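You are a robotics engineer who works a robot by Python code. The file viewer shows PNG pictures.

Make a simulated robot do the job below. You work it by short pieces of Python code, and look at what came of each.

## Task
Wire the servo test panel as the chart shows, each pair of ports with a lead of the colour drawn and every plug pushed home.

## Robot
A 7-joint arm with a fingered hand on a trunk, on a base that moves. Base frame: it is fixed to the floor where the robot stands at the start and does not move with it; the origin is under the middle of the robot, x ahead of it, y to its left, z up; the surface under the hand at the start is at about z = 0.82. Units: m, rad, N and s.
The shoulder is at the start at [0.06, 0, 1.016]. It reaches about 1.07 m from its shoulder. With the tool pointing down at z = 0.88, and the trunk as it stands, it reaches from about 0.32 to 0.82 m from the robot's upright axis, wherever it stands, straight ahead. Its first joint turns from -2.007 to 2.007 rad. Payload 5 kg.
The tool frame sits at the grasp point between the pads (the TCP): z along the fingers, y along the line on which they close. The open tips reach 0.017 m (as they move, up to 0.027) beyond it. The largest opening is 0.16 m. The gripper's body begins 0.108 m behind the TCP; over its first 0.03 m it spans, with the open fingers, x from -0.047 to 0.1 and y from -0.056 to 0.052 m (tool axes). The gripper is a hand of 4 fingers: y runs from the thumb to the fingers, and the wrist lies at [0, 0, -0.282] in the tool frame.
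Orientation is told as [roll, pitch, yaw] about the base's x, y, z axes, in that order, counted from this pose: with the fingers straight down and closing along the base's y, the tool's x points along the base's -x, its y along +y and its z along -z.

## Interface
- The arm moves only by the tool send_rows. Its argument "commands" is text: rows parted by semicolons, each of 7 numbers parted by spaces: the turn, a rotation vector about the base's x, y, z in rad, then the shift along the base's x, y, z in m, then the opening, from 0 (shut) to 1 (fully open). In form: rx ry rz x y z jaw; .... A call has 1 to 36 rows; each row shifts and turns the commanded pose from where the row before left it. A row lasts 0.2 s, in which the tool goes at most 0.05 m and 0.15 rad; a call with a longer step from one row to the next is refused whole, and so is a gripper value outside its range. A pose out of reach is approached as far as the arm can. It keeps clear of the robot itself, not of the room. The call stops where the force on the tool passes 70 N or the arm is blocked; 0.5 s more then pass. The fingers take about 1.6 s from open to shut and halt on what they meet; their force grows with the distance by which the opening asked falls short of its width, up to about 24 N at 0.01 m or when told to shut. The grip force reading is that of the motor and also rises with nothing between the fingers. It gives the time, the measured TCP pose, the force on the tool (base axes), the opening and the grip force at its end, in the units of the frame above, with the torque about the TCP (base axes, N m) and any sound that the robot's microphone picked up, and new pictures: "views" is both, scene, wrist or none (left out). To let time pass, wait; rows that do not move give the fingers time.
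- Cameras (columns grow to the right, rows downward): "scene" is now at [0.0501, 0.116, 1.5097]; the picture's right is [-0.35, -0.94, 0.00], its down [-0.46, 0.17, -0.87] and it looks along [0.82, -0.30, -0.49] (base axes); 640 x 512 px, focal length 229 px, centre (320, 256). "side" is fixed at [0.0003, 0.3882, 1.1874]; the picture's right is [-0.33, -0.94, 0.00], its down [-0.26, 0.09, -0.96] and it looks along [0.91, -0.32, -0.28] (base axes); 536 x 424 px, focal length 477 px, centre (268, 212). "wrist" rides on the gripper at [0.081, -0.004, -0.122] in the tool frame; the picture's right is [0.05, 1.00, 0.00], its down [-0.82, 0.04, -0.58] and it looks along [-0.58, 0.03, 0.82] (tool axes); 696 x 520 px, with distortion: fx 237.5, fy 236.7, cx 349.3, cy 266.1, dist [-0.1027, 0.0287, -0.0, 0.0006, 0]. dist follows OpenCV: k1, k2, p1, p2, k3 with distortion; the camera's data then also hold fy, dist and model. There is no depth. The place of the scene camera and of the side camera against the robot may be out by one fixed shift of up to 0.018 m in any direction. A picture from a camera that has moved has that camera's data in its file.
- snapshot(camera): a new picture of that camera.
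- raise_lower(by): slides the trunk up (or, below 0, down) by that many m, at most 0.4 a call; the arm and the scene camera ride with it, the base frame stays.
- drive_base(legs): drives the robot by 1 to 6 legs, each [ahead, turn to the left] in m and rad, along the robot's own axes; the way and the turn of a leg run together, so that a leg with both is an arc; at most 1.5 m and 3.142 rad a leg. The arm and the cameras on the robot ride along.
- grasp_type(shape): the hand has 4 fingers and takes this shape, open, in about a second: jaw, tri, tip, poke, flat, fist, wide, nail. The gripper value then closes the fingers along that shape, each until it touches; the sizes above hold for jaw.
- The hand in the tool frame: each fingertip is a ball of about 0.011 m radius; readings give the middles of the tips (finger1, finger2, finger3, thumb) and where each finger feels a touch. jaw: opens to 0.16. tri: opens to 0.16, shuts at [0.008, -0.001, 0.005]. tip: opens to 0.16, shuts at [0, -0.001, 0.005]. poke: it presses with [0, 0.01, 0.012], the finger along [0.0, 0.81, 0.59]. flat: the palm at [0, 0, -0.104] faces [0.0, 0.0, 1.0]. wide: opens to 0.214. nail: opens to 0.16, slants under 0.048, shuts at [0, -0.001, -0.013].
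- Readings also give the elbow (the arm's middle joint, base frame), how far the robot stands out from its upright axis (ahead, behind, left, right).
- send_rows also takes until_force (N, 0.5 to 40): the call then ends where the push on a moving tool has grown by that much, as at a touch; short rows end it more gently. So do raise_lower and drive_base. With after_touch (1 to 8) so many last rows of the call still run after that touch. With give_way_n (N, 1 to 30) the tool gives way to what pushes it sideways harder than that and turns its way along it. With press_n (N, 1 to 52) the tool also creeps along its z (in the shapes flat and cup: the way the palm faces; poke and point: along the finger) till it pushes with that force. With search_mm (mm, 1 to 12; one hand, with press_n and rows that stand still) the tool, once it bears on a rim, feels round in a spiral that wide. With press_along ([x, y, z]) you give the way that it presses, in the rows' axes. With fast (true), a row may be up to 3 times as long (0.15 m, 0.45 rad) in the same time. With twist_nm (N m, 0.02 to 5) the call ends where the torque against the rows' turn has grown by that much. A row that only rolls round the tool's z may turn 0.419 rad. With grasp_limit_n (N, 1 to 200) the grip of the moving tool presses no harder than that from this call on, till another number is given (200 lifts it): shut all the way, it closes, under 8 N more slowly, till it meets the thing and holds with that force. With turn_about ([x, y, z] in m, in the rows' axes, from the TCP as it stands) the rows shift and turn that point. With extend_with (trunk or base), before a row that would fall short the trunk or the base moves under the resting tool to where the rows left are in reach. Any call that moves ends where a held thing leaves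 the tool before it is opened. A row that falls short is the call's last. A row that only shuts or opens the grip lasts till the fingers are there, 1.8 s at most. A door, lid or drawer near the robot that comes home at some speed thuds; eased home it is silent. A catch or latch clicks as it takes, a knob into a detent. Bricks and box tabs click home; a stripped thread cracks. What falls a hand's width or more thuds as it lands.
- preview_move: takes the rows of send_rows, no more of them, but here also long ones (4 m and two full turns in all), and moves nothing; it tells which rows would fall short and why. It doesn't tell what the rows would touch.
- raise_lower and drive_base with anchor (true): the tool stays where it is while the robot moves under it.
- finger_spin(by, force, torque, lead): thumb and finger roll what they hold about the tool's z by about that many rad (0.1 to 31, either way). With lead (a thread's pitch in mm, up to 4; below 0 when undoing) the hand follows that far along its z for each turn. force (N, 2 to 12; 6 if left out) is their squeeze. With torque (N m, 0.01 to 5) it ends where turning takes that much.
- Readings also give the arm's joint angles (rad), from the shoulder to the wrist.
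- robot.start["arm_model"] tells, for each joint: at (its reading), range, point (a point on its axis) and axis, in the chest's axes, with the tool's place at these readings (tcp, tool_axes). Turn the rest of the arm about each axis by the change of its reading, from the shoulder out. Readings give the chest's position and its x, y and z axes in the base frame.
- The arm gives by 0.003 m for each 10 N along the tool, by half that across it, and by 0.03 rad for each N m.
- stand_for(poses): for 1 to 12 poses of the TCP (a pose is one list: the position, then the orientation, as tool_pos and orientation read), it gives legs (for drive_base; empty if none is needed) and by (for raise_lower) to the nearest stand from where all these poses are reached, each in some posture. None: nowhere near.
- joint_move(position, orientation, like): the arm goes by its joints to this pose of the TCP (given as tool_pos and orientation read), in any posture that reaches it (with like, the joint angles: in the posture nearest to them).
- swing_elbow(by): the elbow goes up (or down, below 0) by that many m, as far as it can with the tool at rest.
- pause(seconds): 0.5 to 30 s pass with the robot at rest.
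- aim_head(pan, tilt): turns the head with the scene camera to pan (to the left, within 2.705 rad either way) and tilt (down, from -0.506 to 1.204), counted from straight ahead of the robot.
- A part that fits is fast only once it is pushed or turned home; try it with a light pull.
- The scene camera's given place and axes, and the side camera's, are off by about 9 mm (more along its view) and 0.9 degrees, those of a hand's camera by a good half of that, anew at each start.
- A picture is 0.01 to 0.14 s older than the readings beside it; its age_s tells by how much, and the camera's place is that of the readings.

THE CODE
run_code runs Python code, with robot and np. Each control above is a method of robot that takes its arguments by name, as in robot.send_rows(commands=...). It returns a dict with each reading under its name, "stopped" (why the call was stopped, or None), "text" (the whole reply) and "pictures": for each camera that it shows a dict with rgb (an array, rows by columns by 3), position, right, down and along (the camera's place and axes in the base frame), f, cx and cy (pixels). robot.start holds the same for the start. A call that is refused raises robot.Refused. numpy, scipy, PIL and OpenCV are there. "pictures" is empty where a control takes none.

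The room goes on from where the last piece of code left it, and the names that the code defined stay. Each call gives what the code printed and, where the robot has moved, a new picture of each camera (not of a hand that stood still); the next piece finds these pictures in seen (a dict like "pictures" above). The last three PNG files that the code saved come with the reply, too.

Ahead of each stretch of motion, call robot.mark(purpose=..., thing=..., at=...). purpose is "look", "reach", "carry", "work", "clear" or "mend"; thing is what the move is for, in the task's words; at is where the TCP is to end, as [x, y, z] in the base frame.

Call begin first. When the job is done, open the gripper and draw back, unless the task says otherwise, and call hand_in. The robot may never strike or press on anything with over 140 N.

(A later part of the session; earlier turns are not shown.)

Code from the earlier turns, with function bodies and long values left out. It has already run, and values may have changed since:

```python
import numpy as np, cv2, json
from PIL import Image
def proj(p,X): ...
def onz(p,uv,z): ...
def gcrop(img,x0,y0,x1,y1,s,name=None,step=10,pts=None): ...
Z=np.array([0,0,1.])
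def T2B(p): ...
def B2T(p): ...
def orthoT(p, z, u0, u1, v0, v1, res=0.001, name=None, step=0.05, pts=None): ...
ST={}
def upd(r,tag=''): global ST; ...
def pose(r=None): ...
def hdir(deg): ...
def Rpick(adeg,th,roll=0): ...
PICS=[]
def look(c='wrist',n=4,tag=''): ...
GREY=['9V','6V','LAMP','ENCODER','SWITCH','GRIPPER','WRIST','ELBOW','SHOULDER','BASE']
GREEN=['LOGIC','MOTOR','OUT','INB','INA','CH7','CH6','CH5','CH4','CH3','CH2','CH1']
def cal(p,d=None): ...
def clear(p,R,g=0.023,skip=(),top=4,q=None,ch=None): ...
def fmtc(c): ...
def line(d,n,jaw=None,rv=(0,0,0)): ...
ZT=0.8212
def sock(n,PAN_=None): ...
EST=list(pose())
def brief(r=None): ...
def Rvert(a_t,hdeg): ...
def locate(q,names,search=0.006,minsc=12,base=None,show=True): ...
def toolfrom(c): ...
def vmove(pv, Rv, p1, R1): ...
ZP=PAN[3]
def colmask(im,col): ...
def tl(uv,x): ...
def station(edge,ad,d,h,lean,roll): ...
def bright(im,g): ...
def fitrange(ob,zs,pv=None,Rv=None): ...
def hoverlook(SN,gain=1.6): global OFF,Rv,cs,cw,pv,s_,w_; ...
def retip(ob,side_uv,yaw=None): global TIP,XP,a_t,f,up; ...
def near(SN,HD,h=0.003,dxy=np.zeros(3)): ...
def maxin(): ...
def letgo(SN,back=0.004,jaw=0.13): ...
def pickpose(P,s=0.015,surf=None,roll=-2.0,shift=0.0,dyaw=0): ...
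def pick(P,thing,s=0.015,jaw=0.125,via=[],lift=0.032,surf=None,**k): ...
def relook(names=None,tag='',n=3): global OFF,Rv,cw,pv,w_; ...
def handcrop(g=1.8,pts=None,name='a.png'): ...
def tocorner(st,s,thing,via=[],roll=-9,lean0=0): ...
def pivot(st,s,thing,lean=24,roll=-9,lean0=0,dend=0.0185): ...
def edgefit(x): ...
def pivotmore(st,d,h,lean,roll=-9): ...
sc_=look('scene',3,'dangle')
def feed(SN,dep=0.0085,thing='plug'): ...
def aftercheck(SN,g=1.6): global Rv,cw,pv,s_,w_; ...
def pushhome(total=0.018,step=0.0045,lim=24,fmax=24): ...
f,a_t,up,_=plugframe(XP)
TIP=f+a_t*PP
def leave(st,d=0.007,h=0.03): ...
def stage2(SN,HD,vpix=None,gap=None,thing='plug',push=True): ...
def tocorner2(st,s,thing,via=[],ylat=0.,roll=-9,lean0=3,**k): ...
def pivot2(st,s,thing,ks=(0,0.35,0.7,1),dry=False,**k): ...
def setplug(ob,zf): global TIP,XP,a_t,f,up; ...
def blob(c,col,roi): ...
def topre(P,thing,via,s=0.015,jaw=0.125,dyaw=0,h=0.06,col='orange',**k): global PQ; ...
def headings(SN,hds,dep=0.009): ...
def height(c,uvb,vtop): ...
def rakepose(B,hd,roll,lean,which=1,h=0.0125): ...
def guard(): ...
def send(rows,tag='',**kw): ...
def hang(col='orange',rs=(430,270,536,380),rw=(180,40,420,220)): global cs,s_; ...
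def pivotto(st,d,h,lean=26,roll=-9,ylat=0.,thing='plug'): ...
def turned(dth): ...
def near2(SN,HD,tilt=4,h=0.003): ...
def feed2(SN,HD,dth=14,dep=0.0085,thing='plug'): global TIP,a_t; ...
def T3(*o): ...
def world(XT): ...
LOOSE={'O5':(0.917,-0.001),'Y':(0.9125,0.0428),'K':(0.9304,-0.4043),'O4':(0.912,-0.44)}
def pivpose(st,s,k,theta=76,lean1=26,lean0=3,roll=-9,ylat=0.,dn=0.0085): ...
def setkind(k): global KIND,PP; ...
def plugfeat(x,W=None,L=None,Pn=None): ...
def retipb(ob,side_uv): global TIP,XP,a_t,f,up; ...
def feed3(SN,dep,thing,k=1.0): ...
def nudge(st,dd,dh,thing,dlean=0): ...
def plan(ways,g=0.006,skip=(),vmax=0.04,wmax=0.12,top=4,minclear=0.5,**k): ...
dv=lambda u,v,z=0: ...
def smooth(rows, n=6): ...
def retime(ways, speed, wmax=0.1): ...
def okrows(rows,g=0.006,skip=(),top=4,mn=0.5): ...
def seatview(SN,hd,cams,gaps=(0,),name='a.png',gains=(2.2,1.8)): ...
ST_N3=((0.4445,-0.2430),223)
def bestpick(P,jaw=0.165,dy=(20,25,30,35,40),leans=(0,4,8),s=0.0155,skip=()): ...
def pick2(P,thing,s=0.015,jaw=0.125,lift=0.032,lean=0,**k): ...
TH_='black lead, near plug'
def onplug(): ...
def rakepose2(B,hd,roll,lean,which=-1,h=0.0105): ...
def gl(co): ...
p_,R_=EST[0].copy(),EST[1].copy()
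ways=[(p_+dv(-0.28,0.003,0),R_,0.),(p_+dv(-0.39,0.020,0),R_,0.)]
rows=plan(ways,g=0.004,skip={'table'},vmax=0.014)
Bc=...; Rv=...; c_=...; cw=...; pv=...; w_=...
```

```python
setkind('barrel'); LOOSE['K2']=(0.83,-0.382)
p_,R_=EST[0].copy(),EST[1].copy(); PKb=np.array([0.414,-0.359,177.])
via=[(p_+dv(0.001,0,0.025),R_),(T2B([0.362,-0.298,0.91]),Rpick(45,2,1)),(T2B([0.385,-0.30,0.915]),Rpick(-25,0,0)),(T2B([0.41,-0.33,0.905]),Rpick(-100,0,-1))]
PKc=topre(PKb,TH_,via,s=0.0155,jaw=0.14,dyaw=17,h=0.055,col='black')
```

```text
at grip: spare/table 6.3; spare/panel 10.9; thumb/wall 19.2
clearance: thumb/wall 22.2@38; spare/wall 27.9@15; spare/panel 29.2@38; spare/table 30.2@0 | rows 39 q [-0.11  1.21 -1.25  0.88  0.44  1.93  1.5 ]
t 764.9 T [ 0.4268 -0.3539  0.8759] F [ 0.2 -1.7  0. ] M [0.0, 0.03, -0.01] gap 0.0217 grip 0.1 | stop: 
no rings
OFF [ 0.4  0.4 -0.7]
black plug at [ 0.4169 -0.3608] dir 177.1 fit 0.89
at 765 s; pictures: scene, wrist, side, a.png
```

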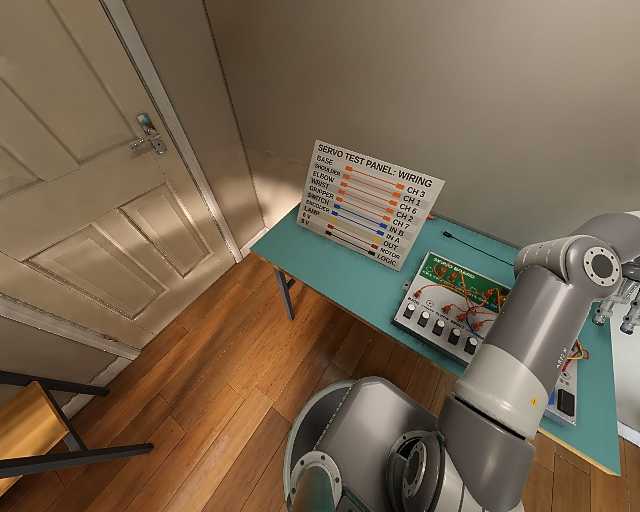

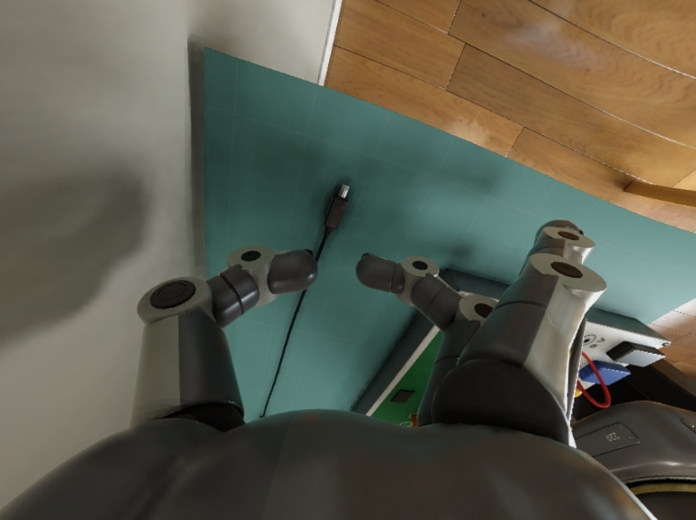

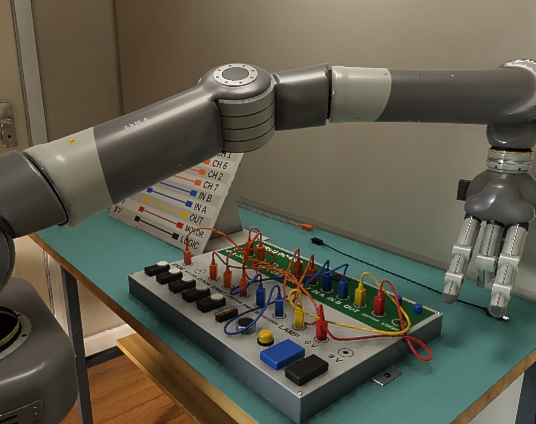

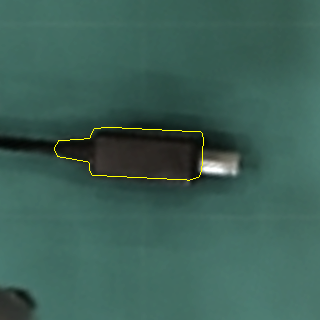

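```python
print('elbow',B2T(ST['elbow']))
PKc=np.array([0.4172,-0.3601,175.5])
ok=pick2(PKc,TH_,s=0.0150,jaw=0.14,lift=0.04,dyaw=17); print(ok)
relook(tag='kpick'); handcrop(g=2.4); print('elbow',B2T(ST['elbow']),ST['joint angles'])
```

```text
elbow [ 0.6778 -0.0555  1.1414]
at grip: spare/panel 5.6; spare/table 6.3; thumb/wall 17.7; spare/caps 28.7
clearance: spare/panel 12.1@1; thumb/wall 18.0@1; spare/caps 28.4@0; spare/table 34.3@1 | rows 2 q [-0.09  1.25 -1.24  0.86  0.48  1.9   1.55]
t 767.9 T [ 0.4197 -0.3569  0.8189] F [0.3 1.6 0.9] M [-0.04, -0.02, -0.03] gap 0.0224 grip 0.0 | stop: stopped in row 8: the force on the tool changed by as much as was aske
   touch [None, None, None, [-0.0004, -0.0242, -0.0021]]
over surface -2.3
t 770.8 T [ 0.4219 -0.3584  0.8573] F [ 0.6  0.5 -0.3] M [0.01, 0.01, 0.04] gap 0.0083 grip 5.0 | stop: 
   touch [None, [0.002, 0.0053, -0.0107], None, [-0.0019, -0.0076, -0.0138]]
True
no rings
OFF [-0.6  0.7 -1. ]
elbow [ 0.6679 -0.0554  1.1311] [-0.079, 1.232, -1.222, 0.848, 0.452, 1.906, 1.557]
at 771 s; pictures: scene, wrist, side, a.png
```

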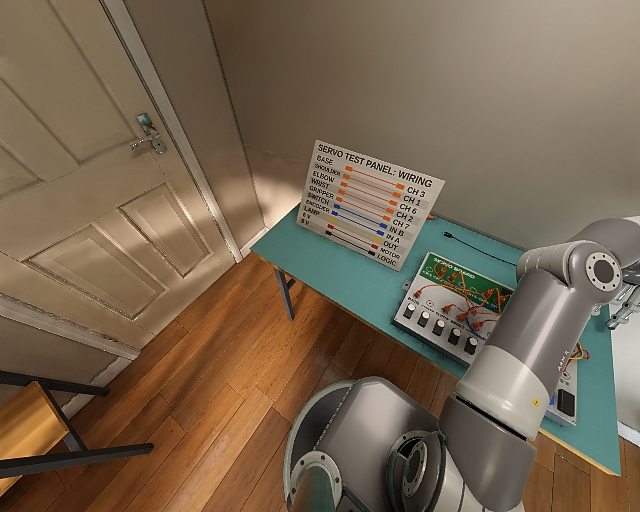

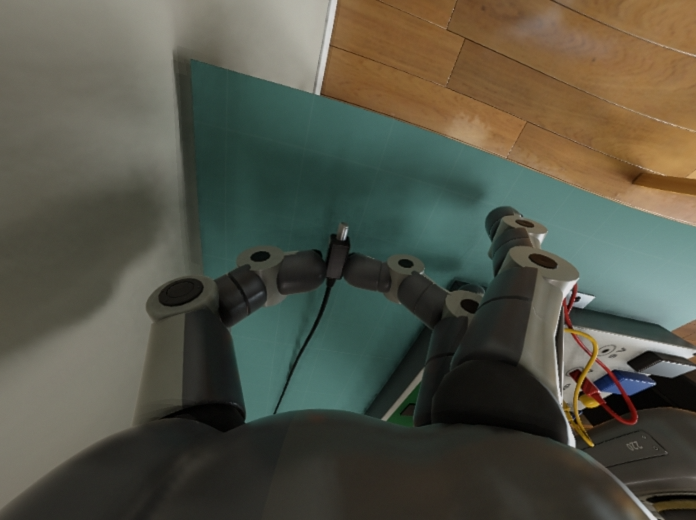

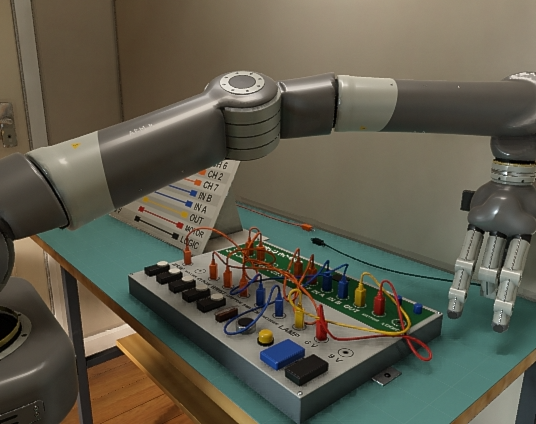

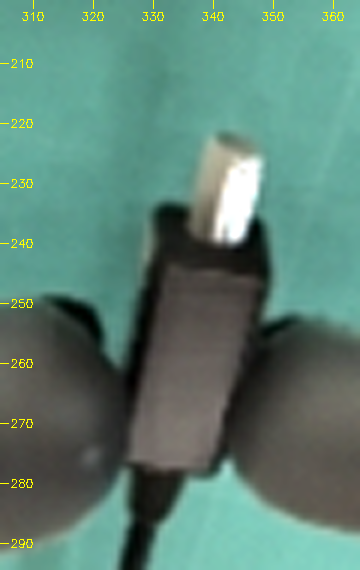

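```python
TH_='black lead, first plug'
robot.mark(purpose='carry',thing=TH_,at=list(pivpose(ST_N3,0.0165,0)[0]))
r=upd(robot.swing_elbow(by=0.12)); EST[:]=list(pose()); EVAR=0.6; brief(); print('elbow',B2T(ST['elbow']),ST['joint angles'])
relook(tag='kpick',n=2); OFF=T2B([-0.0003,0.0008,0])
ok=tocorner2(ST_N3,0.0165,TH_,via=[(T2B([0.418,-0.31,0.885]),Rpick(210,1,-2),0.)],ylat=0.002); print(ok)
handcrop(g=2.2,pts=proj(cw,[T2B([0.4448,-0.2438,ZP])]))
```

```text
t 772.8 T [ 0.4209 -0.3579  0.859 ] F [-0.3  0.6  0. ] M [0.0, -0.02, 0.0] gap 0.0083 grip 5.1 | stop: 
   touch [None, [0.0024, 0.0044, -0.0121], None, [-0.0026, -0.0078, -0.0139]]
   out of reach, approached as far as the arm can row 1
elbow [ 0.5995 -0.0205  1.197 ] [0.197, 0.993, -0.318, 0.848, -0.234, 1.625, 1.953]
no rings
OFF [-0.6  0.5 -0.3]
clearance: nail/panel 8.9@7; spare/panel 11.5@0; thumbtip/panel 13.9@7; thumb/panel 17.2@7 | rows 8 q [ 0.18  0.62 -0.25  1.49 -0.25  1.19  1.59]
t 775.0 T [ 0.4282 -0.2471  0.8627] F [ 0.7  0.2 -0.7] M [-0.02, 0.0, 0.04] gap 0.0083 grip 5.2 | stop: 
   touch [None, [0.0013, 0.005, -0.0126], None, [-0.0026, -0.0085, -0.0127]]
OFF [ 0.4  0.8 -0.6]
True
at 775 s; pictures: scene, wrist, side, a.png
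```

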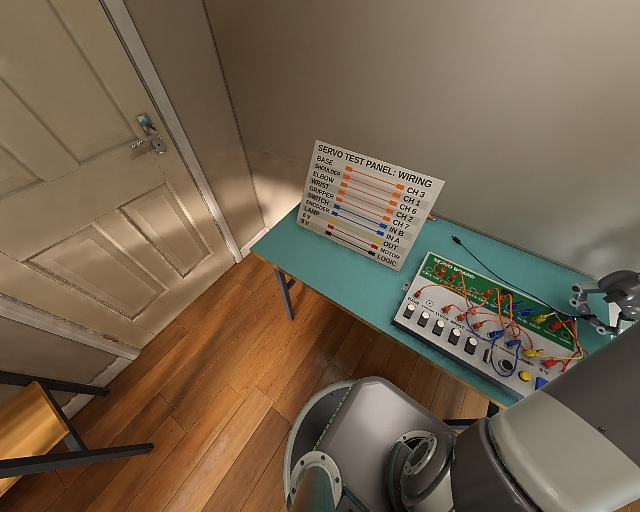

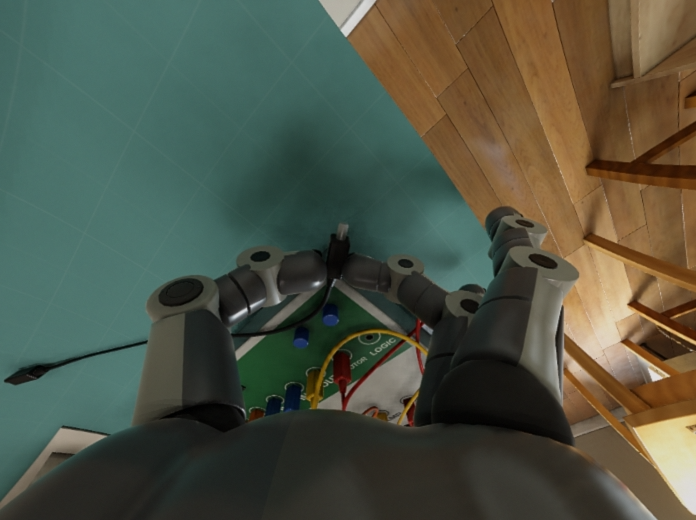

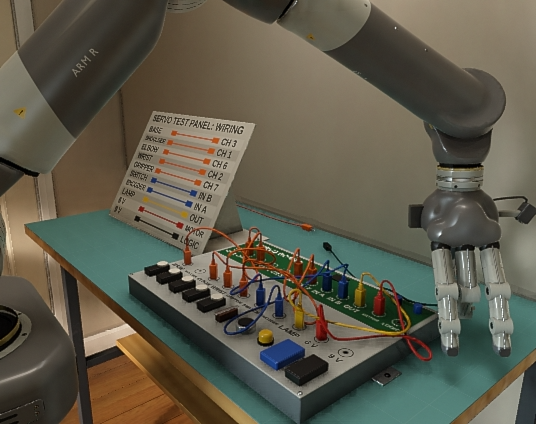

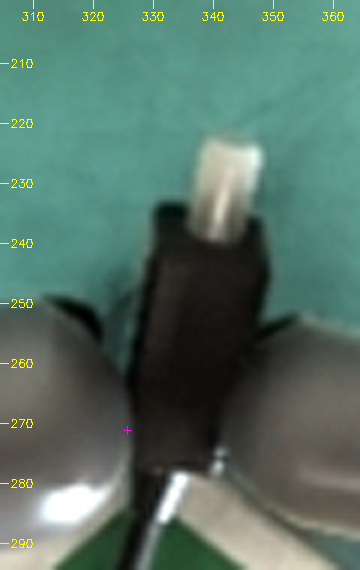

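```python
ok=pivot2(ST_N3,0.0165,TH_,theta=82,ylat=0.0018); print(ok)
a=gcrop(bright(w_['rgb'],2.4),295,210,375,315,8,'a.png',10,proj(cw,[T2B([0.4448,-0.2438,ZP])]))
```

```text
clearance: nail/panel 5.5@2; thumbtip/panel 5.5@10; spare/table 6.5@10 | rows 11 q [-0.12  0.55 -0.44  1.84 -0.42  0.57  2.15]
t 777.7 T [ 0.4277 -0.2519  0.8388] F [-1.1 -1.   1.2] M [0.04, -0.03, 0.01] gap 0.0057 grip 4.5 | stop: 
   touch [None, [0.0012, 0.0055, -0.0085], None, [0.0004, -0.0069, -0.0084]]
OFF [0.4 0.4 0.2]
visual - wanted [-0.6  0.6 -0.1]
True
at 778 s; pictures: scene, wrist, side, a.png
```

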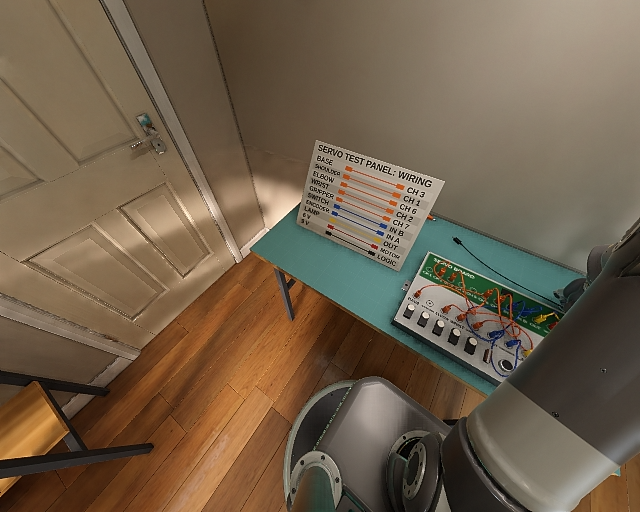

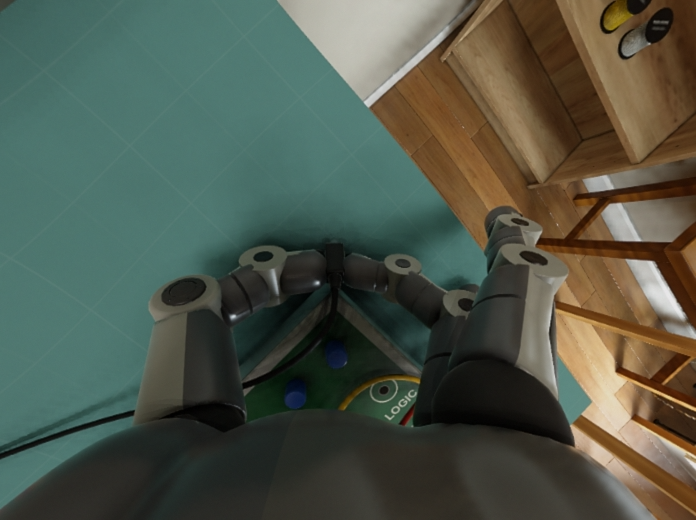

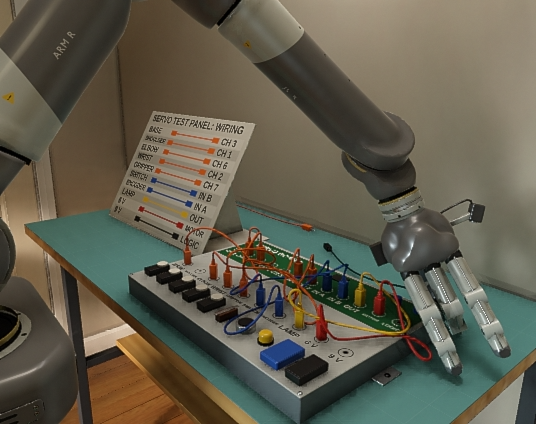

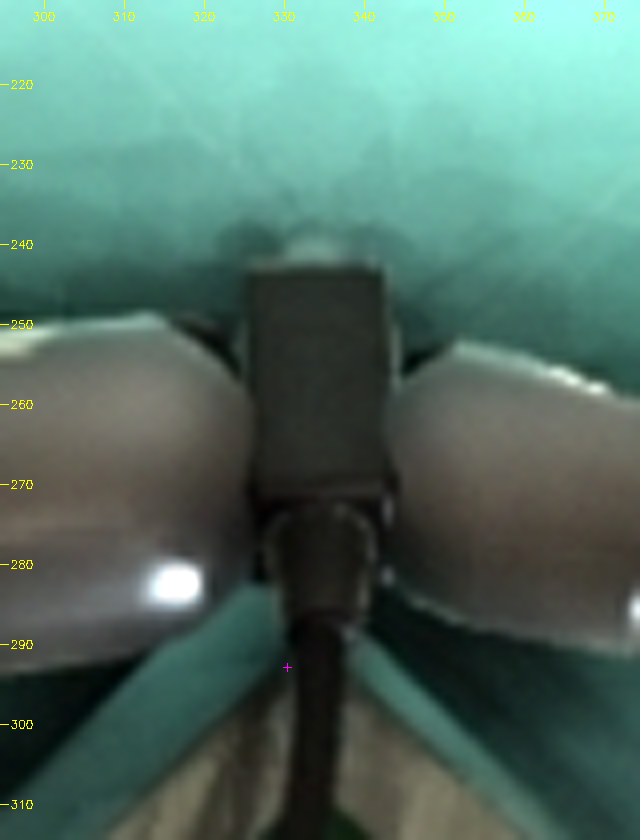

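```python
ob={'tip':(334,238.7),'ft':(334,242.6),'rt':(334.6,270)}
fitrange(ob,[0.004,0.006,0.008],pv,Rv); setplug(ob,0.0065)
s_=look('side',10,'kpiv'); cs=locate(s_,GREY+GREEN,minsc=9,show=False)
wc=[p for p in PICS if p['tag']=='corner' and p['cam']=='wrist'][-1]; cwc=locate(wc,GREY+GREEN,show=False)
sK=[p for p in PICS if p['tag']=='rake' and p['cam']=='side'][-1]; csK=locate(sK,GREY+GREEN,minsc=9,show=False)
def cable3(ca,cb,col,roi,zr=(0.835,0.95)):
    ma=colmask(ca['rgb'],col); mb=cv2.GaussianBlur(colmask(cb['rgb'],col).astype(np.float32),(0,0),0.6); x0,y0,x1,y1=roi; out=[]
    m=(ma[y0:y1,x0:x1]>0.1).astype(np.uint8); dt=cv2.distanceTransform(m,cv2.DIST_L2,3); ridge=(dt>=cv2.dilate(dt,np.ones((3,3)))-1e-6)&(dt>0.9)&(dt<3.3)
    zs=np.arange(*zr,0.0007)
    for y,x in zip(*np.nonzero(ridge)):
        A=onz(ca,(x+x0,y+y0),zs[0])[0]; Bq=onz(ca,(x+x0,y+y0),zs[-1])[0]; X=A+(Bq-A)*np.linspace(0,1,len(zs))[:,None]; q=proj(cb,X).astype(np.float32)
        val=cv2.remap(mb,q[None,:,0],q[None,:,1],cv2.INTER_LINEAR)[0]
        for i in range(1,len(zs)-1):
            if val[i]>0.1 and val[i]>=val[i-1] and val[i]>val[i+1]: out.append(B2T(X[i]))
    return np.array(out)
import matplotlib; matplotlib.use('Agg'); import matplotlib.pyplot as plt
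fig,ax=plt.subplots(1,2,figsize=(14,7))
for col,mk in (('yellow','o'),('red','x')):
    Qc=cable3(cwc,csK,col,(300,310,432,420))
    sc_=ax[0].scatter(Qc[:,0],Qc[:,1],c=(Qc[:,2]-ZP)*1e3,marker=mk,s=14,cmap='jet',vmin=0,vmax=70)
    ax[1].scatter(Qc[:,0],(Qc[:,2]-ZP)*1e3,c=(Qc[:,1])*1e3,marker=mk,s=14,cmap='jet',vmin=-220,vmax=-100)
for n in ('LOGIC','MOTOR','OUT','9V','6V'): q=B2T(sock(n)); ax[0].add_patch(plt.Circle(q[:2],0.006,fill=False)); ax[0].text(q[0],q[1],n)
ax[0].set_aspect('equal'); ax[0].set_xlim(0.58,0.40); ax[0].set_ylim(-0.04,-0.25); ax[0].grid(); plt.colorbar(sc_); ax[1].grid(); plt.savefig('a.png',dpi=80)
Image.fromarray(np.hstack([gcrop(bright(wc['rgb'],2),280,290,440,420,5,None,10),gcrop(bright(sK['rgb'],1.4),300,260,440,390,5,None,10)])).save('b.png')
```

```text
zf 4 theta 82.4 yaw -3.7 s 17.2 up -0.8 res 0.77 tip over table 5.9
zf 6 theta 81.7 yaw -3.7 s 19.1 up 0.8 res 0.81 tip over table 3.7
zf 8 theta 81.1 yaw -3.7 s 20.9 up 2.5 res 0.85 tip over table 1.5
TIP [ 3.3 -3.  17.4] axis [ 0.15 -0.06  0.99]
Traceback (most recent call last):
  File "code292", line 17, in <module>
    import matplotlib; matplotlib.use('Agg'); import matplotlib.pyplot as plt
    ^^^^^^^^^^^^^^^^^
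ModuleNotFoundError: No module named 'matplotlib'
at 778 s; pictures: none, as the robot has not moved
```

```python
def plot3(sets,u0=0.38,u1=0.60,v0=-0.26,v1=-0.02,k=4000,name='a.png'):
    im=np.full((int((v1-v0)*k),int((u1-u0)*k),3),255,np.uint8); xy=lambda q:(int((u1-q[0])*k),int((q[1]-v0)*k))
    for u in np.arange(np.ceil(u0*50)/50,u1,0.02): cv2.line(im,xy((u,v0)),xy((u,v1)),(225,225,225)); cv2.putText(im,'%.2f'%u,(xy((u,v0))[0],12),0,.4,(0,0,0))
    for v in np.arange(np.ceil(v0*50)/50,v1,0.02): cv2.line(im,xy((u0,v)),xy((u1,v)),(225,225,225)); cv2.putText(im,'%.2f'%v,(0,xy((u0,v))[1]),0,.4,(0,0,0))
    cv2.rectangle(im,xy((0.8592,-0.2438)),xy((0.4448,0.0432)),(90,90,90))
    for n in GREY+GREEN: q=B2T(sock(n)); cv2.circle(im,xy(q),int(.006*k),(0,120,0)); cv2.putText(im,n,xy(q),0,.4,(0,120,0))
    for Qc,col in sets:
        last=[]
        for q in Qc:
            cv2.circle(im,xy(q),2,col,-1)
            if all(np.linalg.norm(q-l)>0.012 for l in last): last.append(q); cv2.putText(im,'%d'%((q[2]-ZP)*1e3),(xy(q)[0]+4,xy(q)[1]-3),0,.45,(0,0,200))
    Image.fromarray(im).save(name)
plot3([(cable3(cwc,csK,'yellow',(300,310,432,420)),(200,170,0)),(cable3(cwc,csK,'red',(300,310,432,420)),(220,0,0))])
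Image.fromarray(np.hstack([gcrop(bright(wc['rgb'],2),280,290,440,420,5,None,10),gcrop(bright(sK['rgb'],1.4),300,260,440,390,5,None,10)])).save('b.png')
```

```text
at 778 s; pictures: a.png, b.png
```

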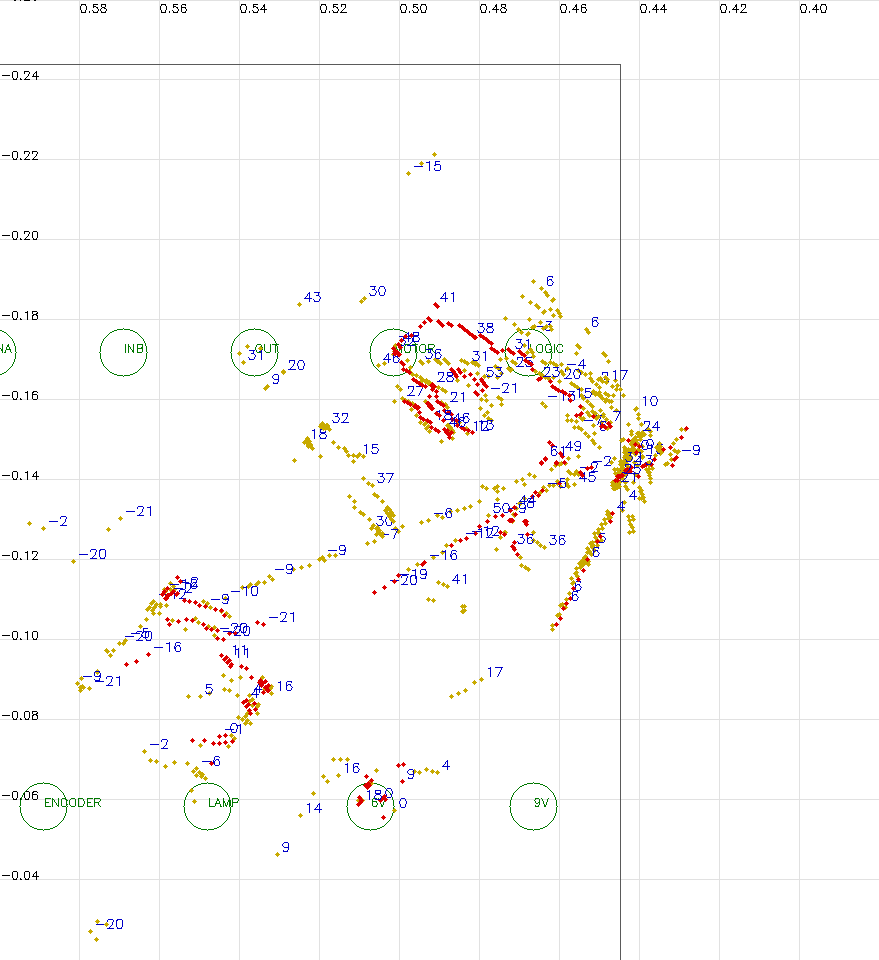

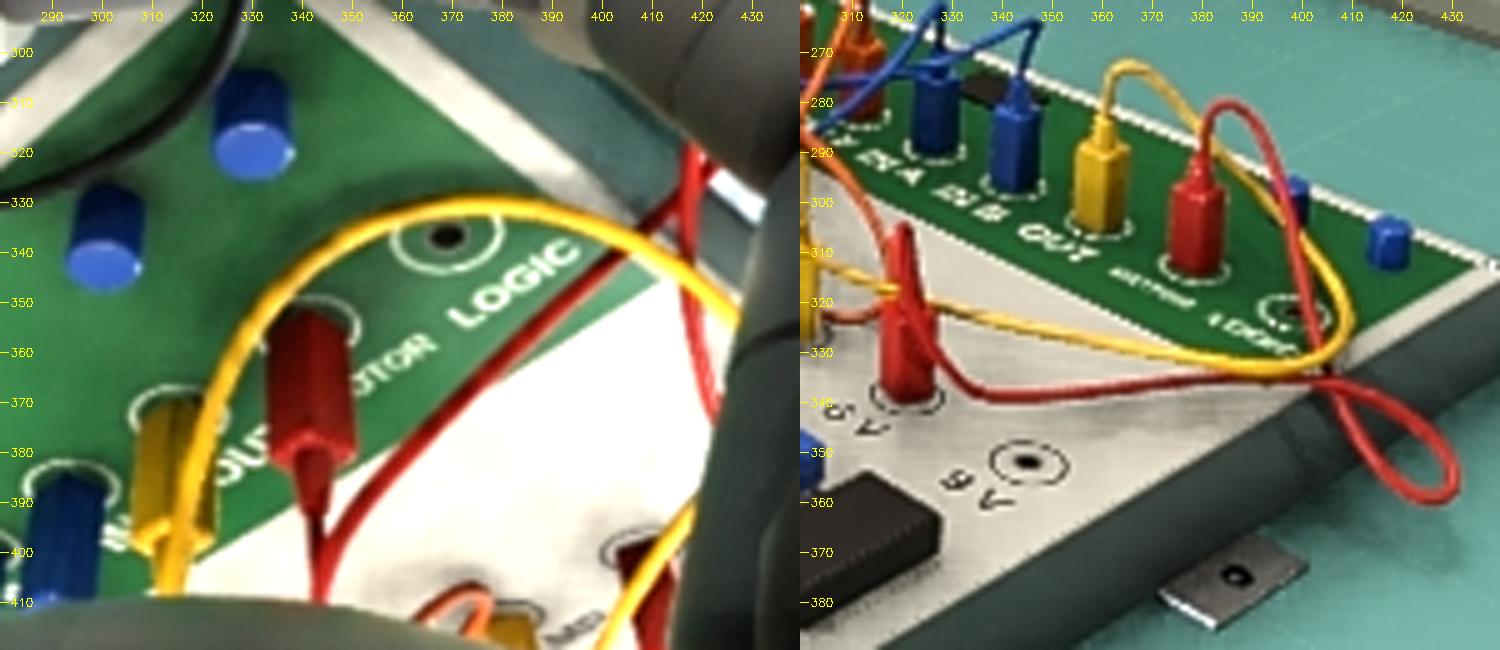

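```python
im=gcrop(bright(csK['rgb'],1.4),350,260,440,350,11,None,10)
for col,pts_ in (((0,255,255),[(350,392),(360,380),(372,368),(386,355),(400,342)]),((255,0,255),[(322,370),(335,348),(352,335),(375,330),(400,335),(420,347)])):
    for uv_ in pts_:
        for h_ in range(0,65,5):
            X=onz(cwc,uv_,ZP+h_*1e-3)[0]; q=proj(csK,X)[0]; xy=(int((q[0]-350+.5)*11),int((q[1]-260+.5)*11)); cv2.circle(im,xy,2,col,-1)
            if h_%20==0: cv2.putText(im,str(h_),(xy[0]+3,xy[1]-3),0,.4,col)
        print(uv_,[tuple(B2T(onz(cwc,uv_,ZP+h_*1e-3)[0])[:2].round(3)) for h_ in (0,20,40)])
Image.fromarray(im).save('a.png')
```

```text
(350, 392) [(np.float64(0.538), np.float64(-0.122)), (np.float64(0.515), np.float64(-0.148)), (np.float64(0.492), np.float64(-0.174))]
(360, 380) [(np.float64(0.516), np.float64(-0.13)), (np.float64(0.497), np.float64(-0.155)), (np.float64(0.477), np.float64(-0.18))]
(372, 368) [(np.float64(0.495), np.float64(-0.136)), (np.float64(0.478), np.float64(-0.16)), (np.float64(0.462), np.float64(-0.184))]
(386, 355) [(np.float64(0.474), np.float64(-0.141)), (np.float64(0.46), np.float64(-0.164)), (np.float64(0.446), np.float64(-0.188))]
(400, 342) [(np.float64(0.454), np.float64(-0.146)), (np.float64(0.443), np.float64(-0.168)), (np.float64(0.432), np.float64(-0.191))]
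(322, 370) [(np.float64(0.529), np.float64(-0.17)), (np.float64(0.507), np.float64(-0.189)), (np.float64(0.486), np.float64(-0.208))]
(335, 348) [(np.float64(0.498), np.float64(-0.183)), (np.float64(0.481), np.float64(-0.2)), (np.float64(0.463), np.float64(-0.218))]
(352, 335) [(np.float64(0.476), np.float64(-0.184)), (np.float64(0.462), np.float64(-0.201)), (np.float64(0.448), np.float64(-0.218))]
(375, 330) [(np.float64(0.459), np.float64(-0.174)), (np.float64(0.448), np.float64(-0.193)), (np.float64(0.436), np.float64(-0.211))]
(400, 335) [(np.float64(0.449), np.float64(-0.153)), (np.float64(0.439), np.float64(-0.174)), (np.float64(0.429), np.float64(-0.196))]
(420, 347) [(np.float64(0.446), np.float64(-0.126)), (np.float64(0.436), np.float64(-0.151)), (np.float64(0.427), np.float64(-0.176))]
at 778 s; pictures: a.png
```

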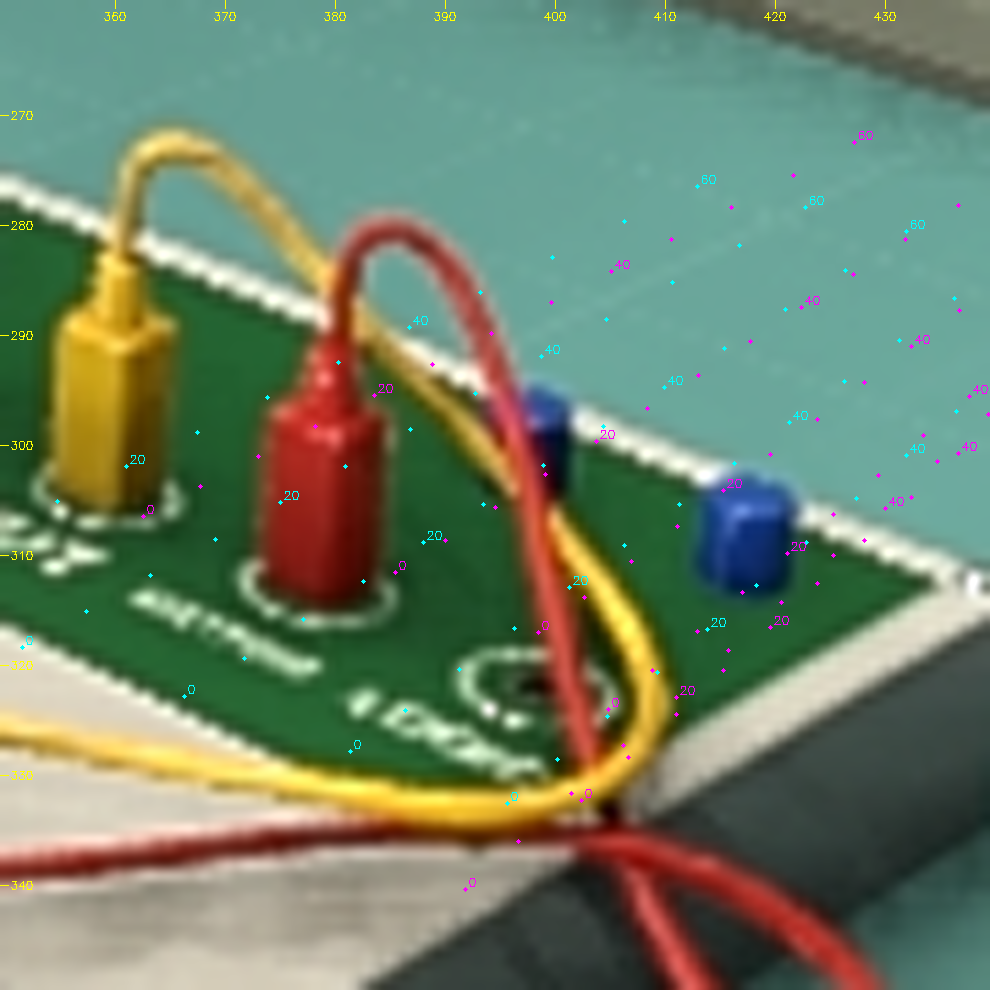

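```python
LOOSE.pop('K2',None)
headings('LOGIC',[-50,-42,-34],0.011); headings('9V',[-58,-50,-42],0.011)
SN='LOGIC'; HD=-42; S=sock(SN); Ri=Rvert(a_t,HD); SIDE=dv(0.0075,0.0093); ph=S+Z*0.045+SIDE-Ri@TIP+OFF
ways=leave(ST_N3)+[(T2B([0.43,-0.285,0.94]),Rpick(245,14,-4),0.),(T2B([0.44,-0.315,1.04]),Rpick(268,16,-4),0.),(T2B([0.45,-0.315,1.122]),Rpick(282,18,-5),0.),(T2B([0.465,-0.24,1.132]),Rpick(296,12,-5),0.),(T2B([0.472,-0.175,1.01]),Rpick(312,-3,-4),0.),(ph+Z*0.025,Ri,0.),(ph,Ri,0.)]
rows=plan(ways,vmax=0.024,wmax=0.1)
if rows is not None and len(rows)<=36:
    robot.mark(purpose='carry',thing=TH_+' to LOGIC',at=list(ph)); send(rows); brief(); hoverlook(SN,gain=2.0)
```

```text
-50 thumb/plug MOTOR -0.4; thumbtip/plug MOTOR 3.5; nail/panel 5.7; thumbtip/panel 7.7 || open thumb/plug MOTOR 0.3; thumbtip/plug MOTOR 1.9 || home thumb/plug MOTOR 1.6; thumbtip/plug MOTOR 5.2
-42 thumb/plug MOTOR 3.5; thumbtip/plug MOTOR 5.5; nail/panel 5.7; thumbtip/panel 7.7 || open thumb/plug MOTOR 4.1; thumbtip/plug MOTOR 4.7 || home thumb/plug MOTOR 5.3; thumbtip/plug MOTOR 7.1
-34 nail/panel 5.7; thumb/plug MOTOR 6.8; thumbtip/panel 7.7; thumbtip/plug MOTOR 7.7 || open nail/panel 5.4; thumbtip/panel 7.4 || home thumb/plug MOTOR 8.3; thumbtip/plug MOTOR 9.1
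-58 thumb/plug 6V -1.6; nail/panel 5.7; thumb/parts 5.7; thumbtip/panel 7.7 || open thumb/plug 6V -0.9; thumb/parts 3.4 || home thumb/plug 6V 1.3; thumbtip/plug 6V 10.1
-50 thumb/parts 1.5; thumb/plug 6V 3.3; nail/panel 5.7; thumbtip/panel 7.7 || open thumb/parts -1.1; thumb/plug 6V 4.0 || home thumb/plug 6V 5.8; thumbtip/plug 6V 11.7
-42 thumb/parts -1.9; nail/panel 5.7; thumbtip/panel 7.7; thumb/plug 6V 8.0 || open thumb/parts -4.3; nail/panel 5.4 || home thumb/plug 6V 10.0; thumbtip/plug 6V 13.6
clearance: thumbtip/panel 10.0@0; spare/table 12.7@0; thumb/panel 13.1@0; fingertip/panel 13.4@0 | rows 29 q [ 0.37  0.34  0.09  1.78 -0.56  1.21  0.17]
t 784.0 T [ 0.4752 -0.162   0.92  ] F [-0.5 -0.1 -0.4] M [-0.02, -0.02, 0.0] gap 0.0056 grip 5.2 | stop: 
   touch [None, [0.0009, 0.0046, -0.0111], None, [0.0005, -0.0076, -0.0119]]
located wrist ['LOGIC', 'OUT', 'INB', 'INA'] shift [ 0.2 -1.4 -0.3] rot [ 0.4  2.7 -0. ] rms 0.06
tip rel socket [ 9.5  9.7 46.9] tilt [-0.2 -0.1]
at 784 s; pictures: scene, wrist, side, a.png
```

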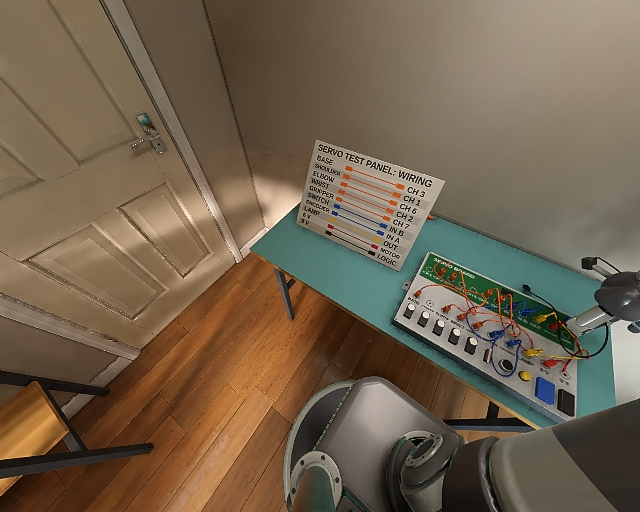

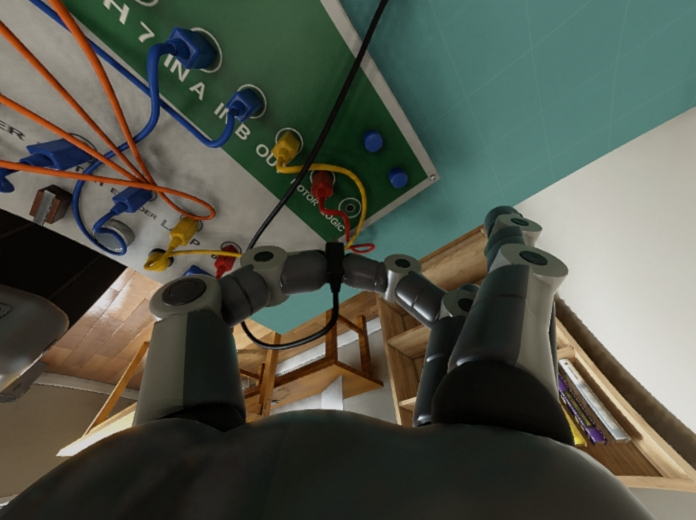

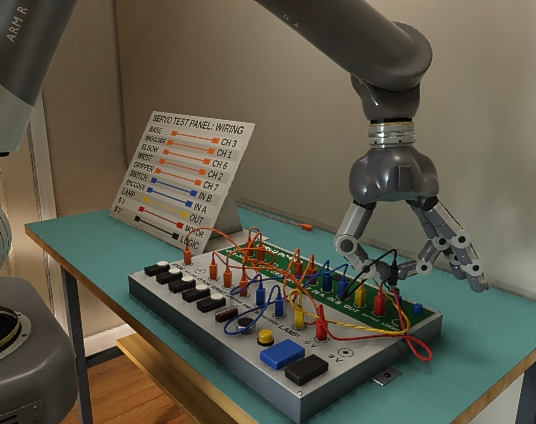

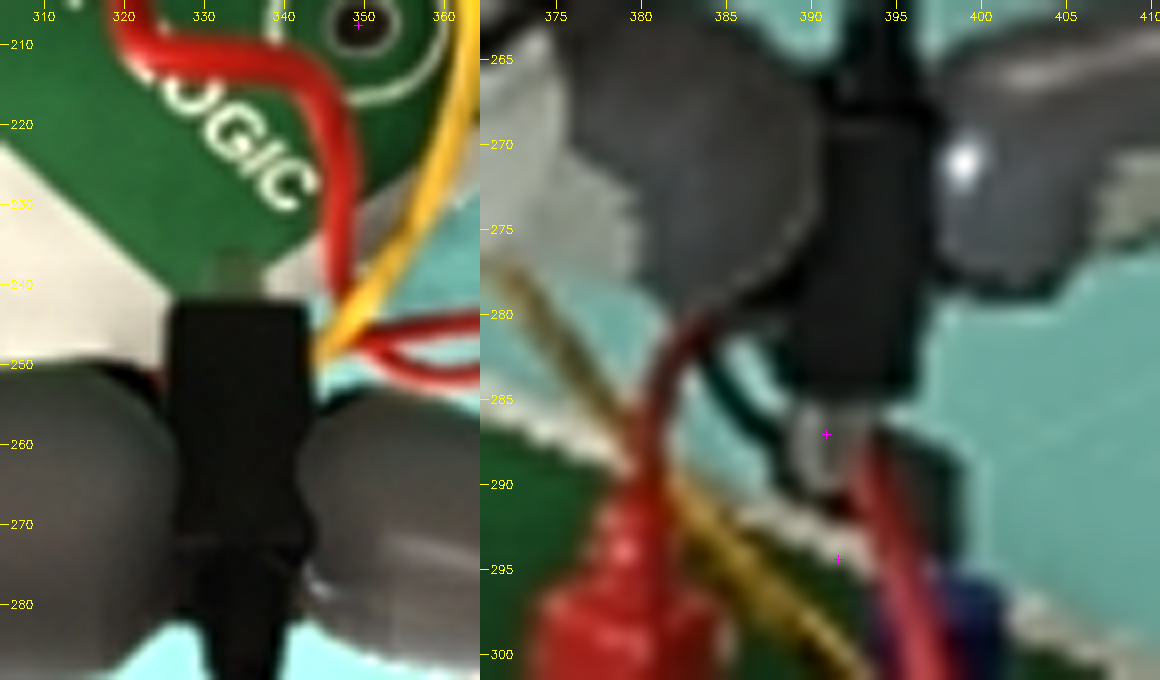

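```python
ob={'tip':(334,236.0),'ft':(334.3,242.2),'rt':(334.8,270.5)}
retipb(ob,(391.1,290.6)); print(a_t,TIP)
HD=-38; Ri=Rvert(a_t,HD); SIDE=hdir(HD+90)*0.013
W=[vmove(pv,Rv,S+Z*h_+SIDE*k_-Ri@TIP,Ri)+(0.,) for h_,k_ in ((0.03,1),(0.009,1),(0.006,0.6),(0.0045,0))]
rows=plan(W,vmax=0.008,wmax=0.05,top=5)
if rows is not None:
    robot.mark(purpose='carry',thing=TH_+' to LOGIC',at=list(W[-1][0])); send(rows,until_force=5); brief(); hoverlook(SN,gain=2.2)
```

```text
tip in tool [ 4.1 -3.  17.5] [array([-0., -0.]), array([ 0., -0.])]
front [ 2.7 -2.2  6.7] theta 77.7 yaw -3.9 tip [ 5.  -2.9 17.5] pinch s 19.8 up 1.6 sd [0.2 0.1 0.1 0.7 0.4] res [ 0.1 -0.6 -0.1  0.8 -0.  -0.3 -0.  -0.8]
[ 0.2124 -0.0672  0.9749] [ 0.0046 -0.0029  0.0175]
clearance: thumb/plug MOTOR 5.5@8; thumbtip/plug MOTOR 6.5@7; nail/plug MOTOR 12.8@4; fingertip/plug MOTOR 15.4@5; spare/panel 17.3@5 | rows 9 q [ 0.32  0.42  0.06  1.78 -0.61  1.14  0.2 ]
t 786.5 T [ 0.4653 -0.172   0.876 ] F [-0.6 -0.4  0.3] M [0.03, 0.01, -0.01] gap 0.0056 grip 5.1 | stop: 
   touch [None, [0.0, 0.0048, -0.0113], None, [0.0004, -0.0076, -0.0109]]
located wrist ['OUT', 'INB'] shift [ 0.2 -0.4  0.2] rot [ 0.1 -0.1  0.4] rms 0.01
tip rel socket [ 0.9 -1.1  2.3] tilt [0.2 0.2]
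at 788 s; pictures: scene, wrist, side, a.png
```

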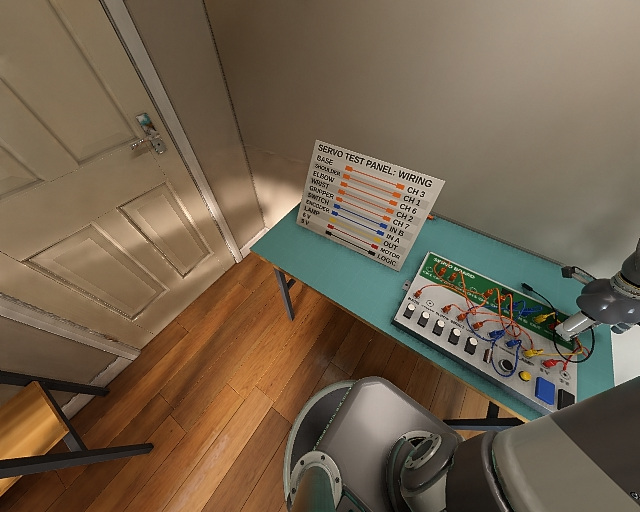

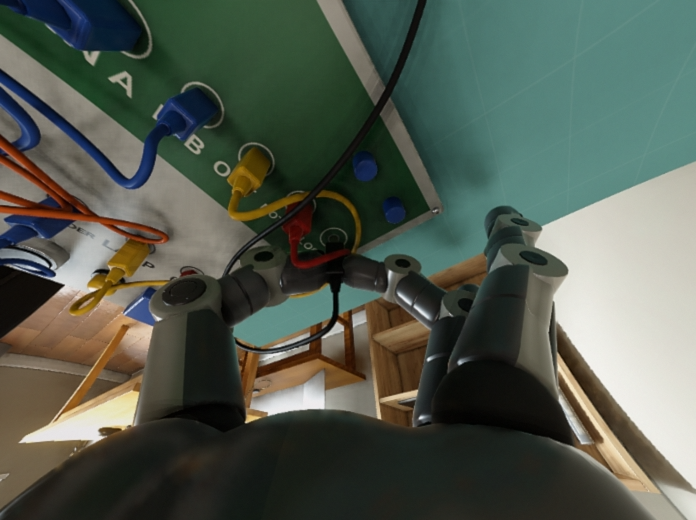

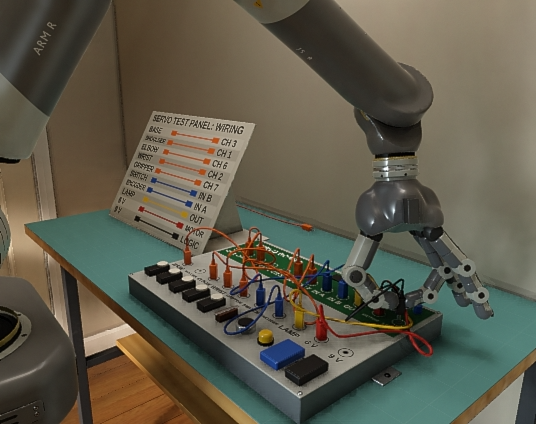

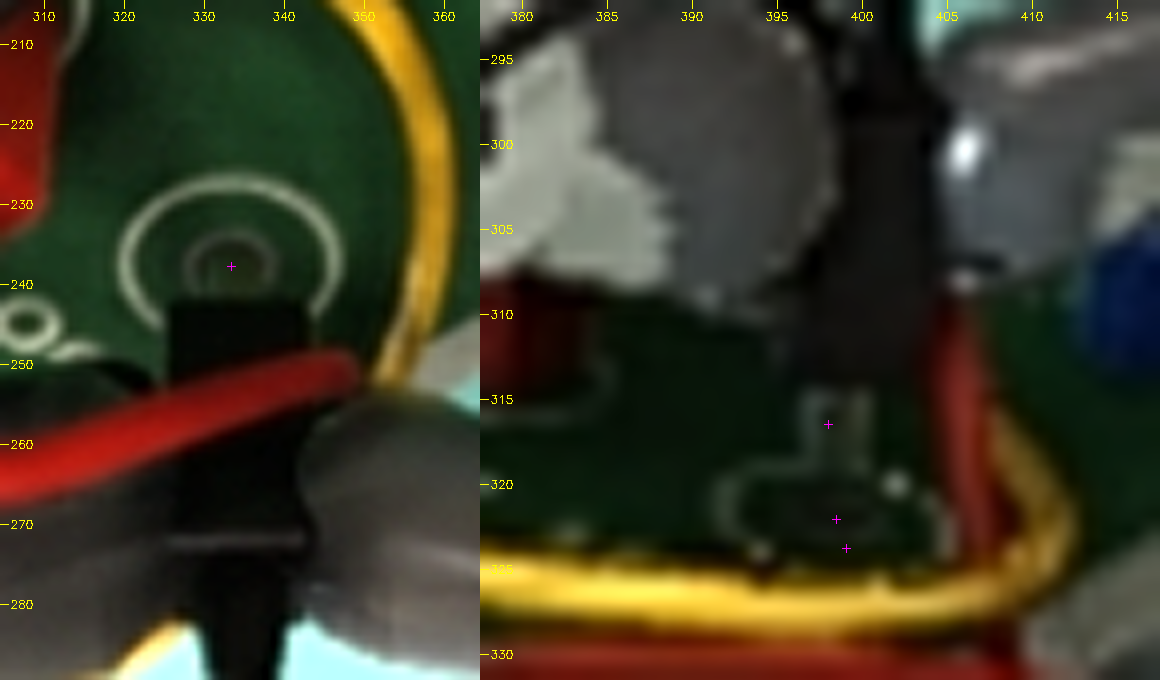

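```python
ok=feed3(SN,0.0065,TH_,k=0.8); print(ok)
if ok:
    print(fmtc(clear(EST[0]-Z*0.007,EST[1],0.006,top=4)))
    heard=pushhome(0.0135,lim=22); print('snap',heard)
aftercheck(SN,2.4)
```

```text
t 790.3 T [ 0.4639 -0.1734  0.8735] F [0.4 0.7 0.8] M [0.01, 0.01, 0.02] gap 0.0044 grip 7.8 | stop: stopped in row 6: the force on the tool changed by as much as was aske
   touch [None, [0.0003, 0.0049, -0.0092], None, [0.0001, -0.0067, -0.0093]]
NOT IN
False
tip rel socket [-0.4 -1.5 -1.3]
at 792 s; pictures: scene, wrist, side, a.png
```

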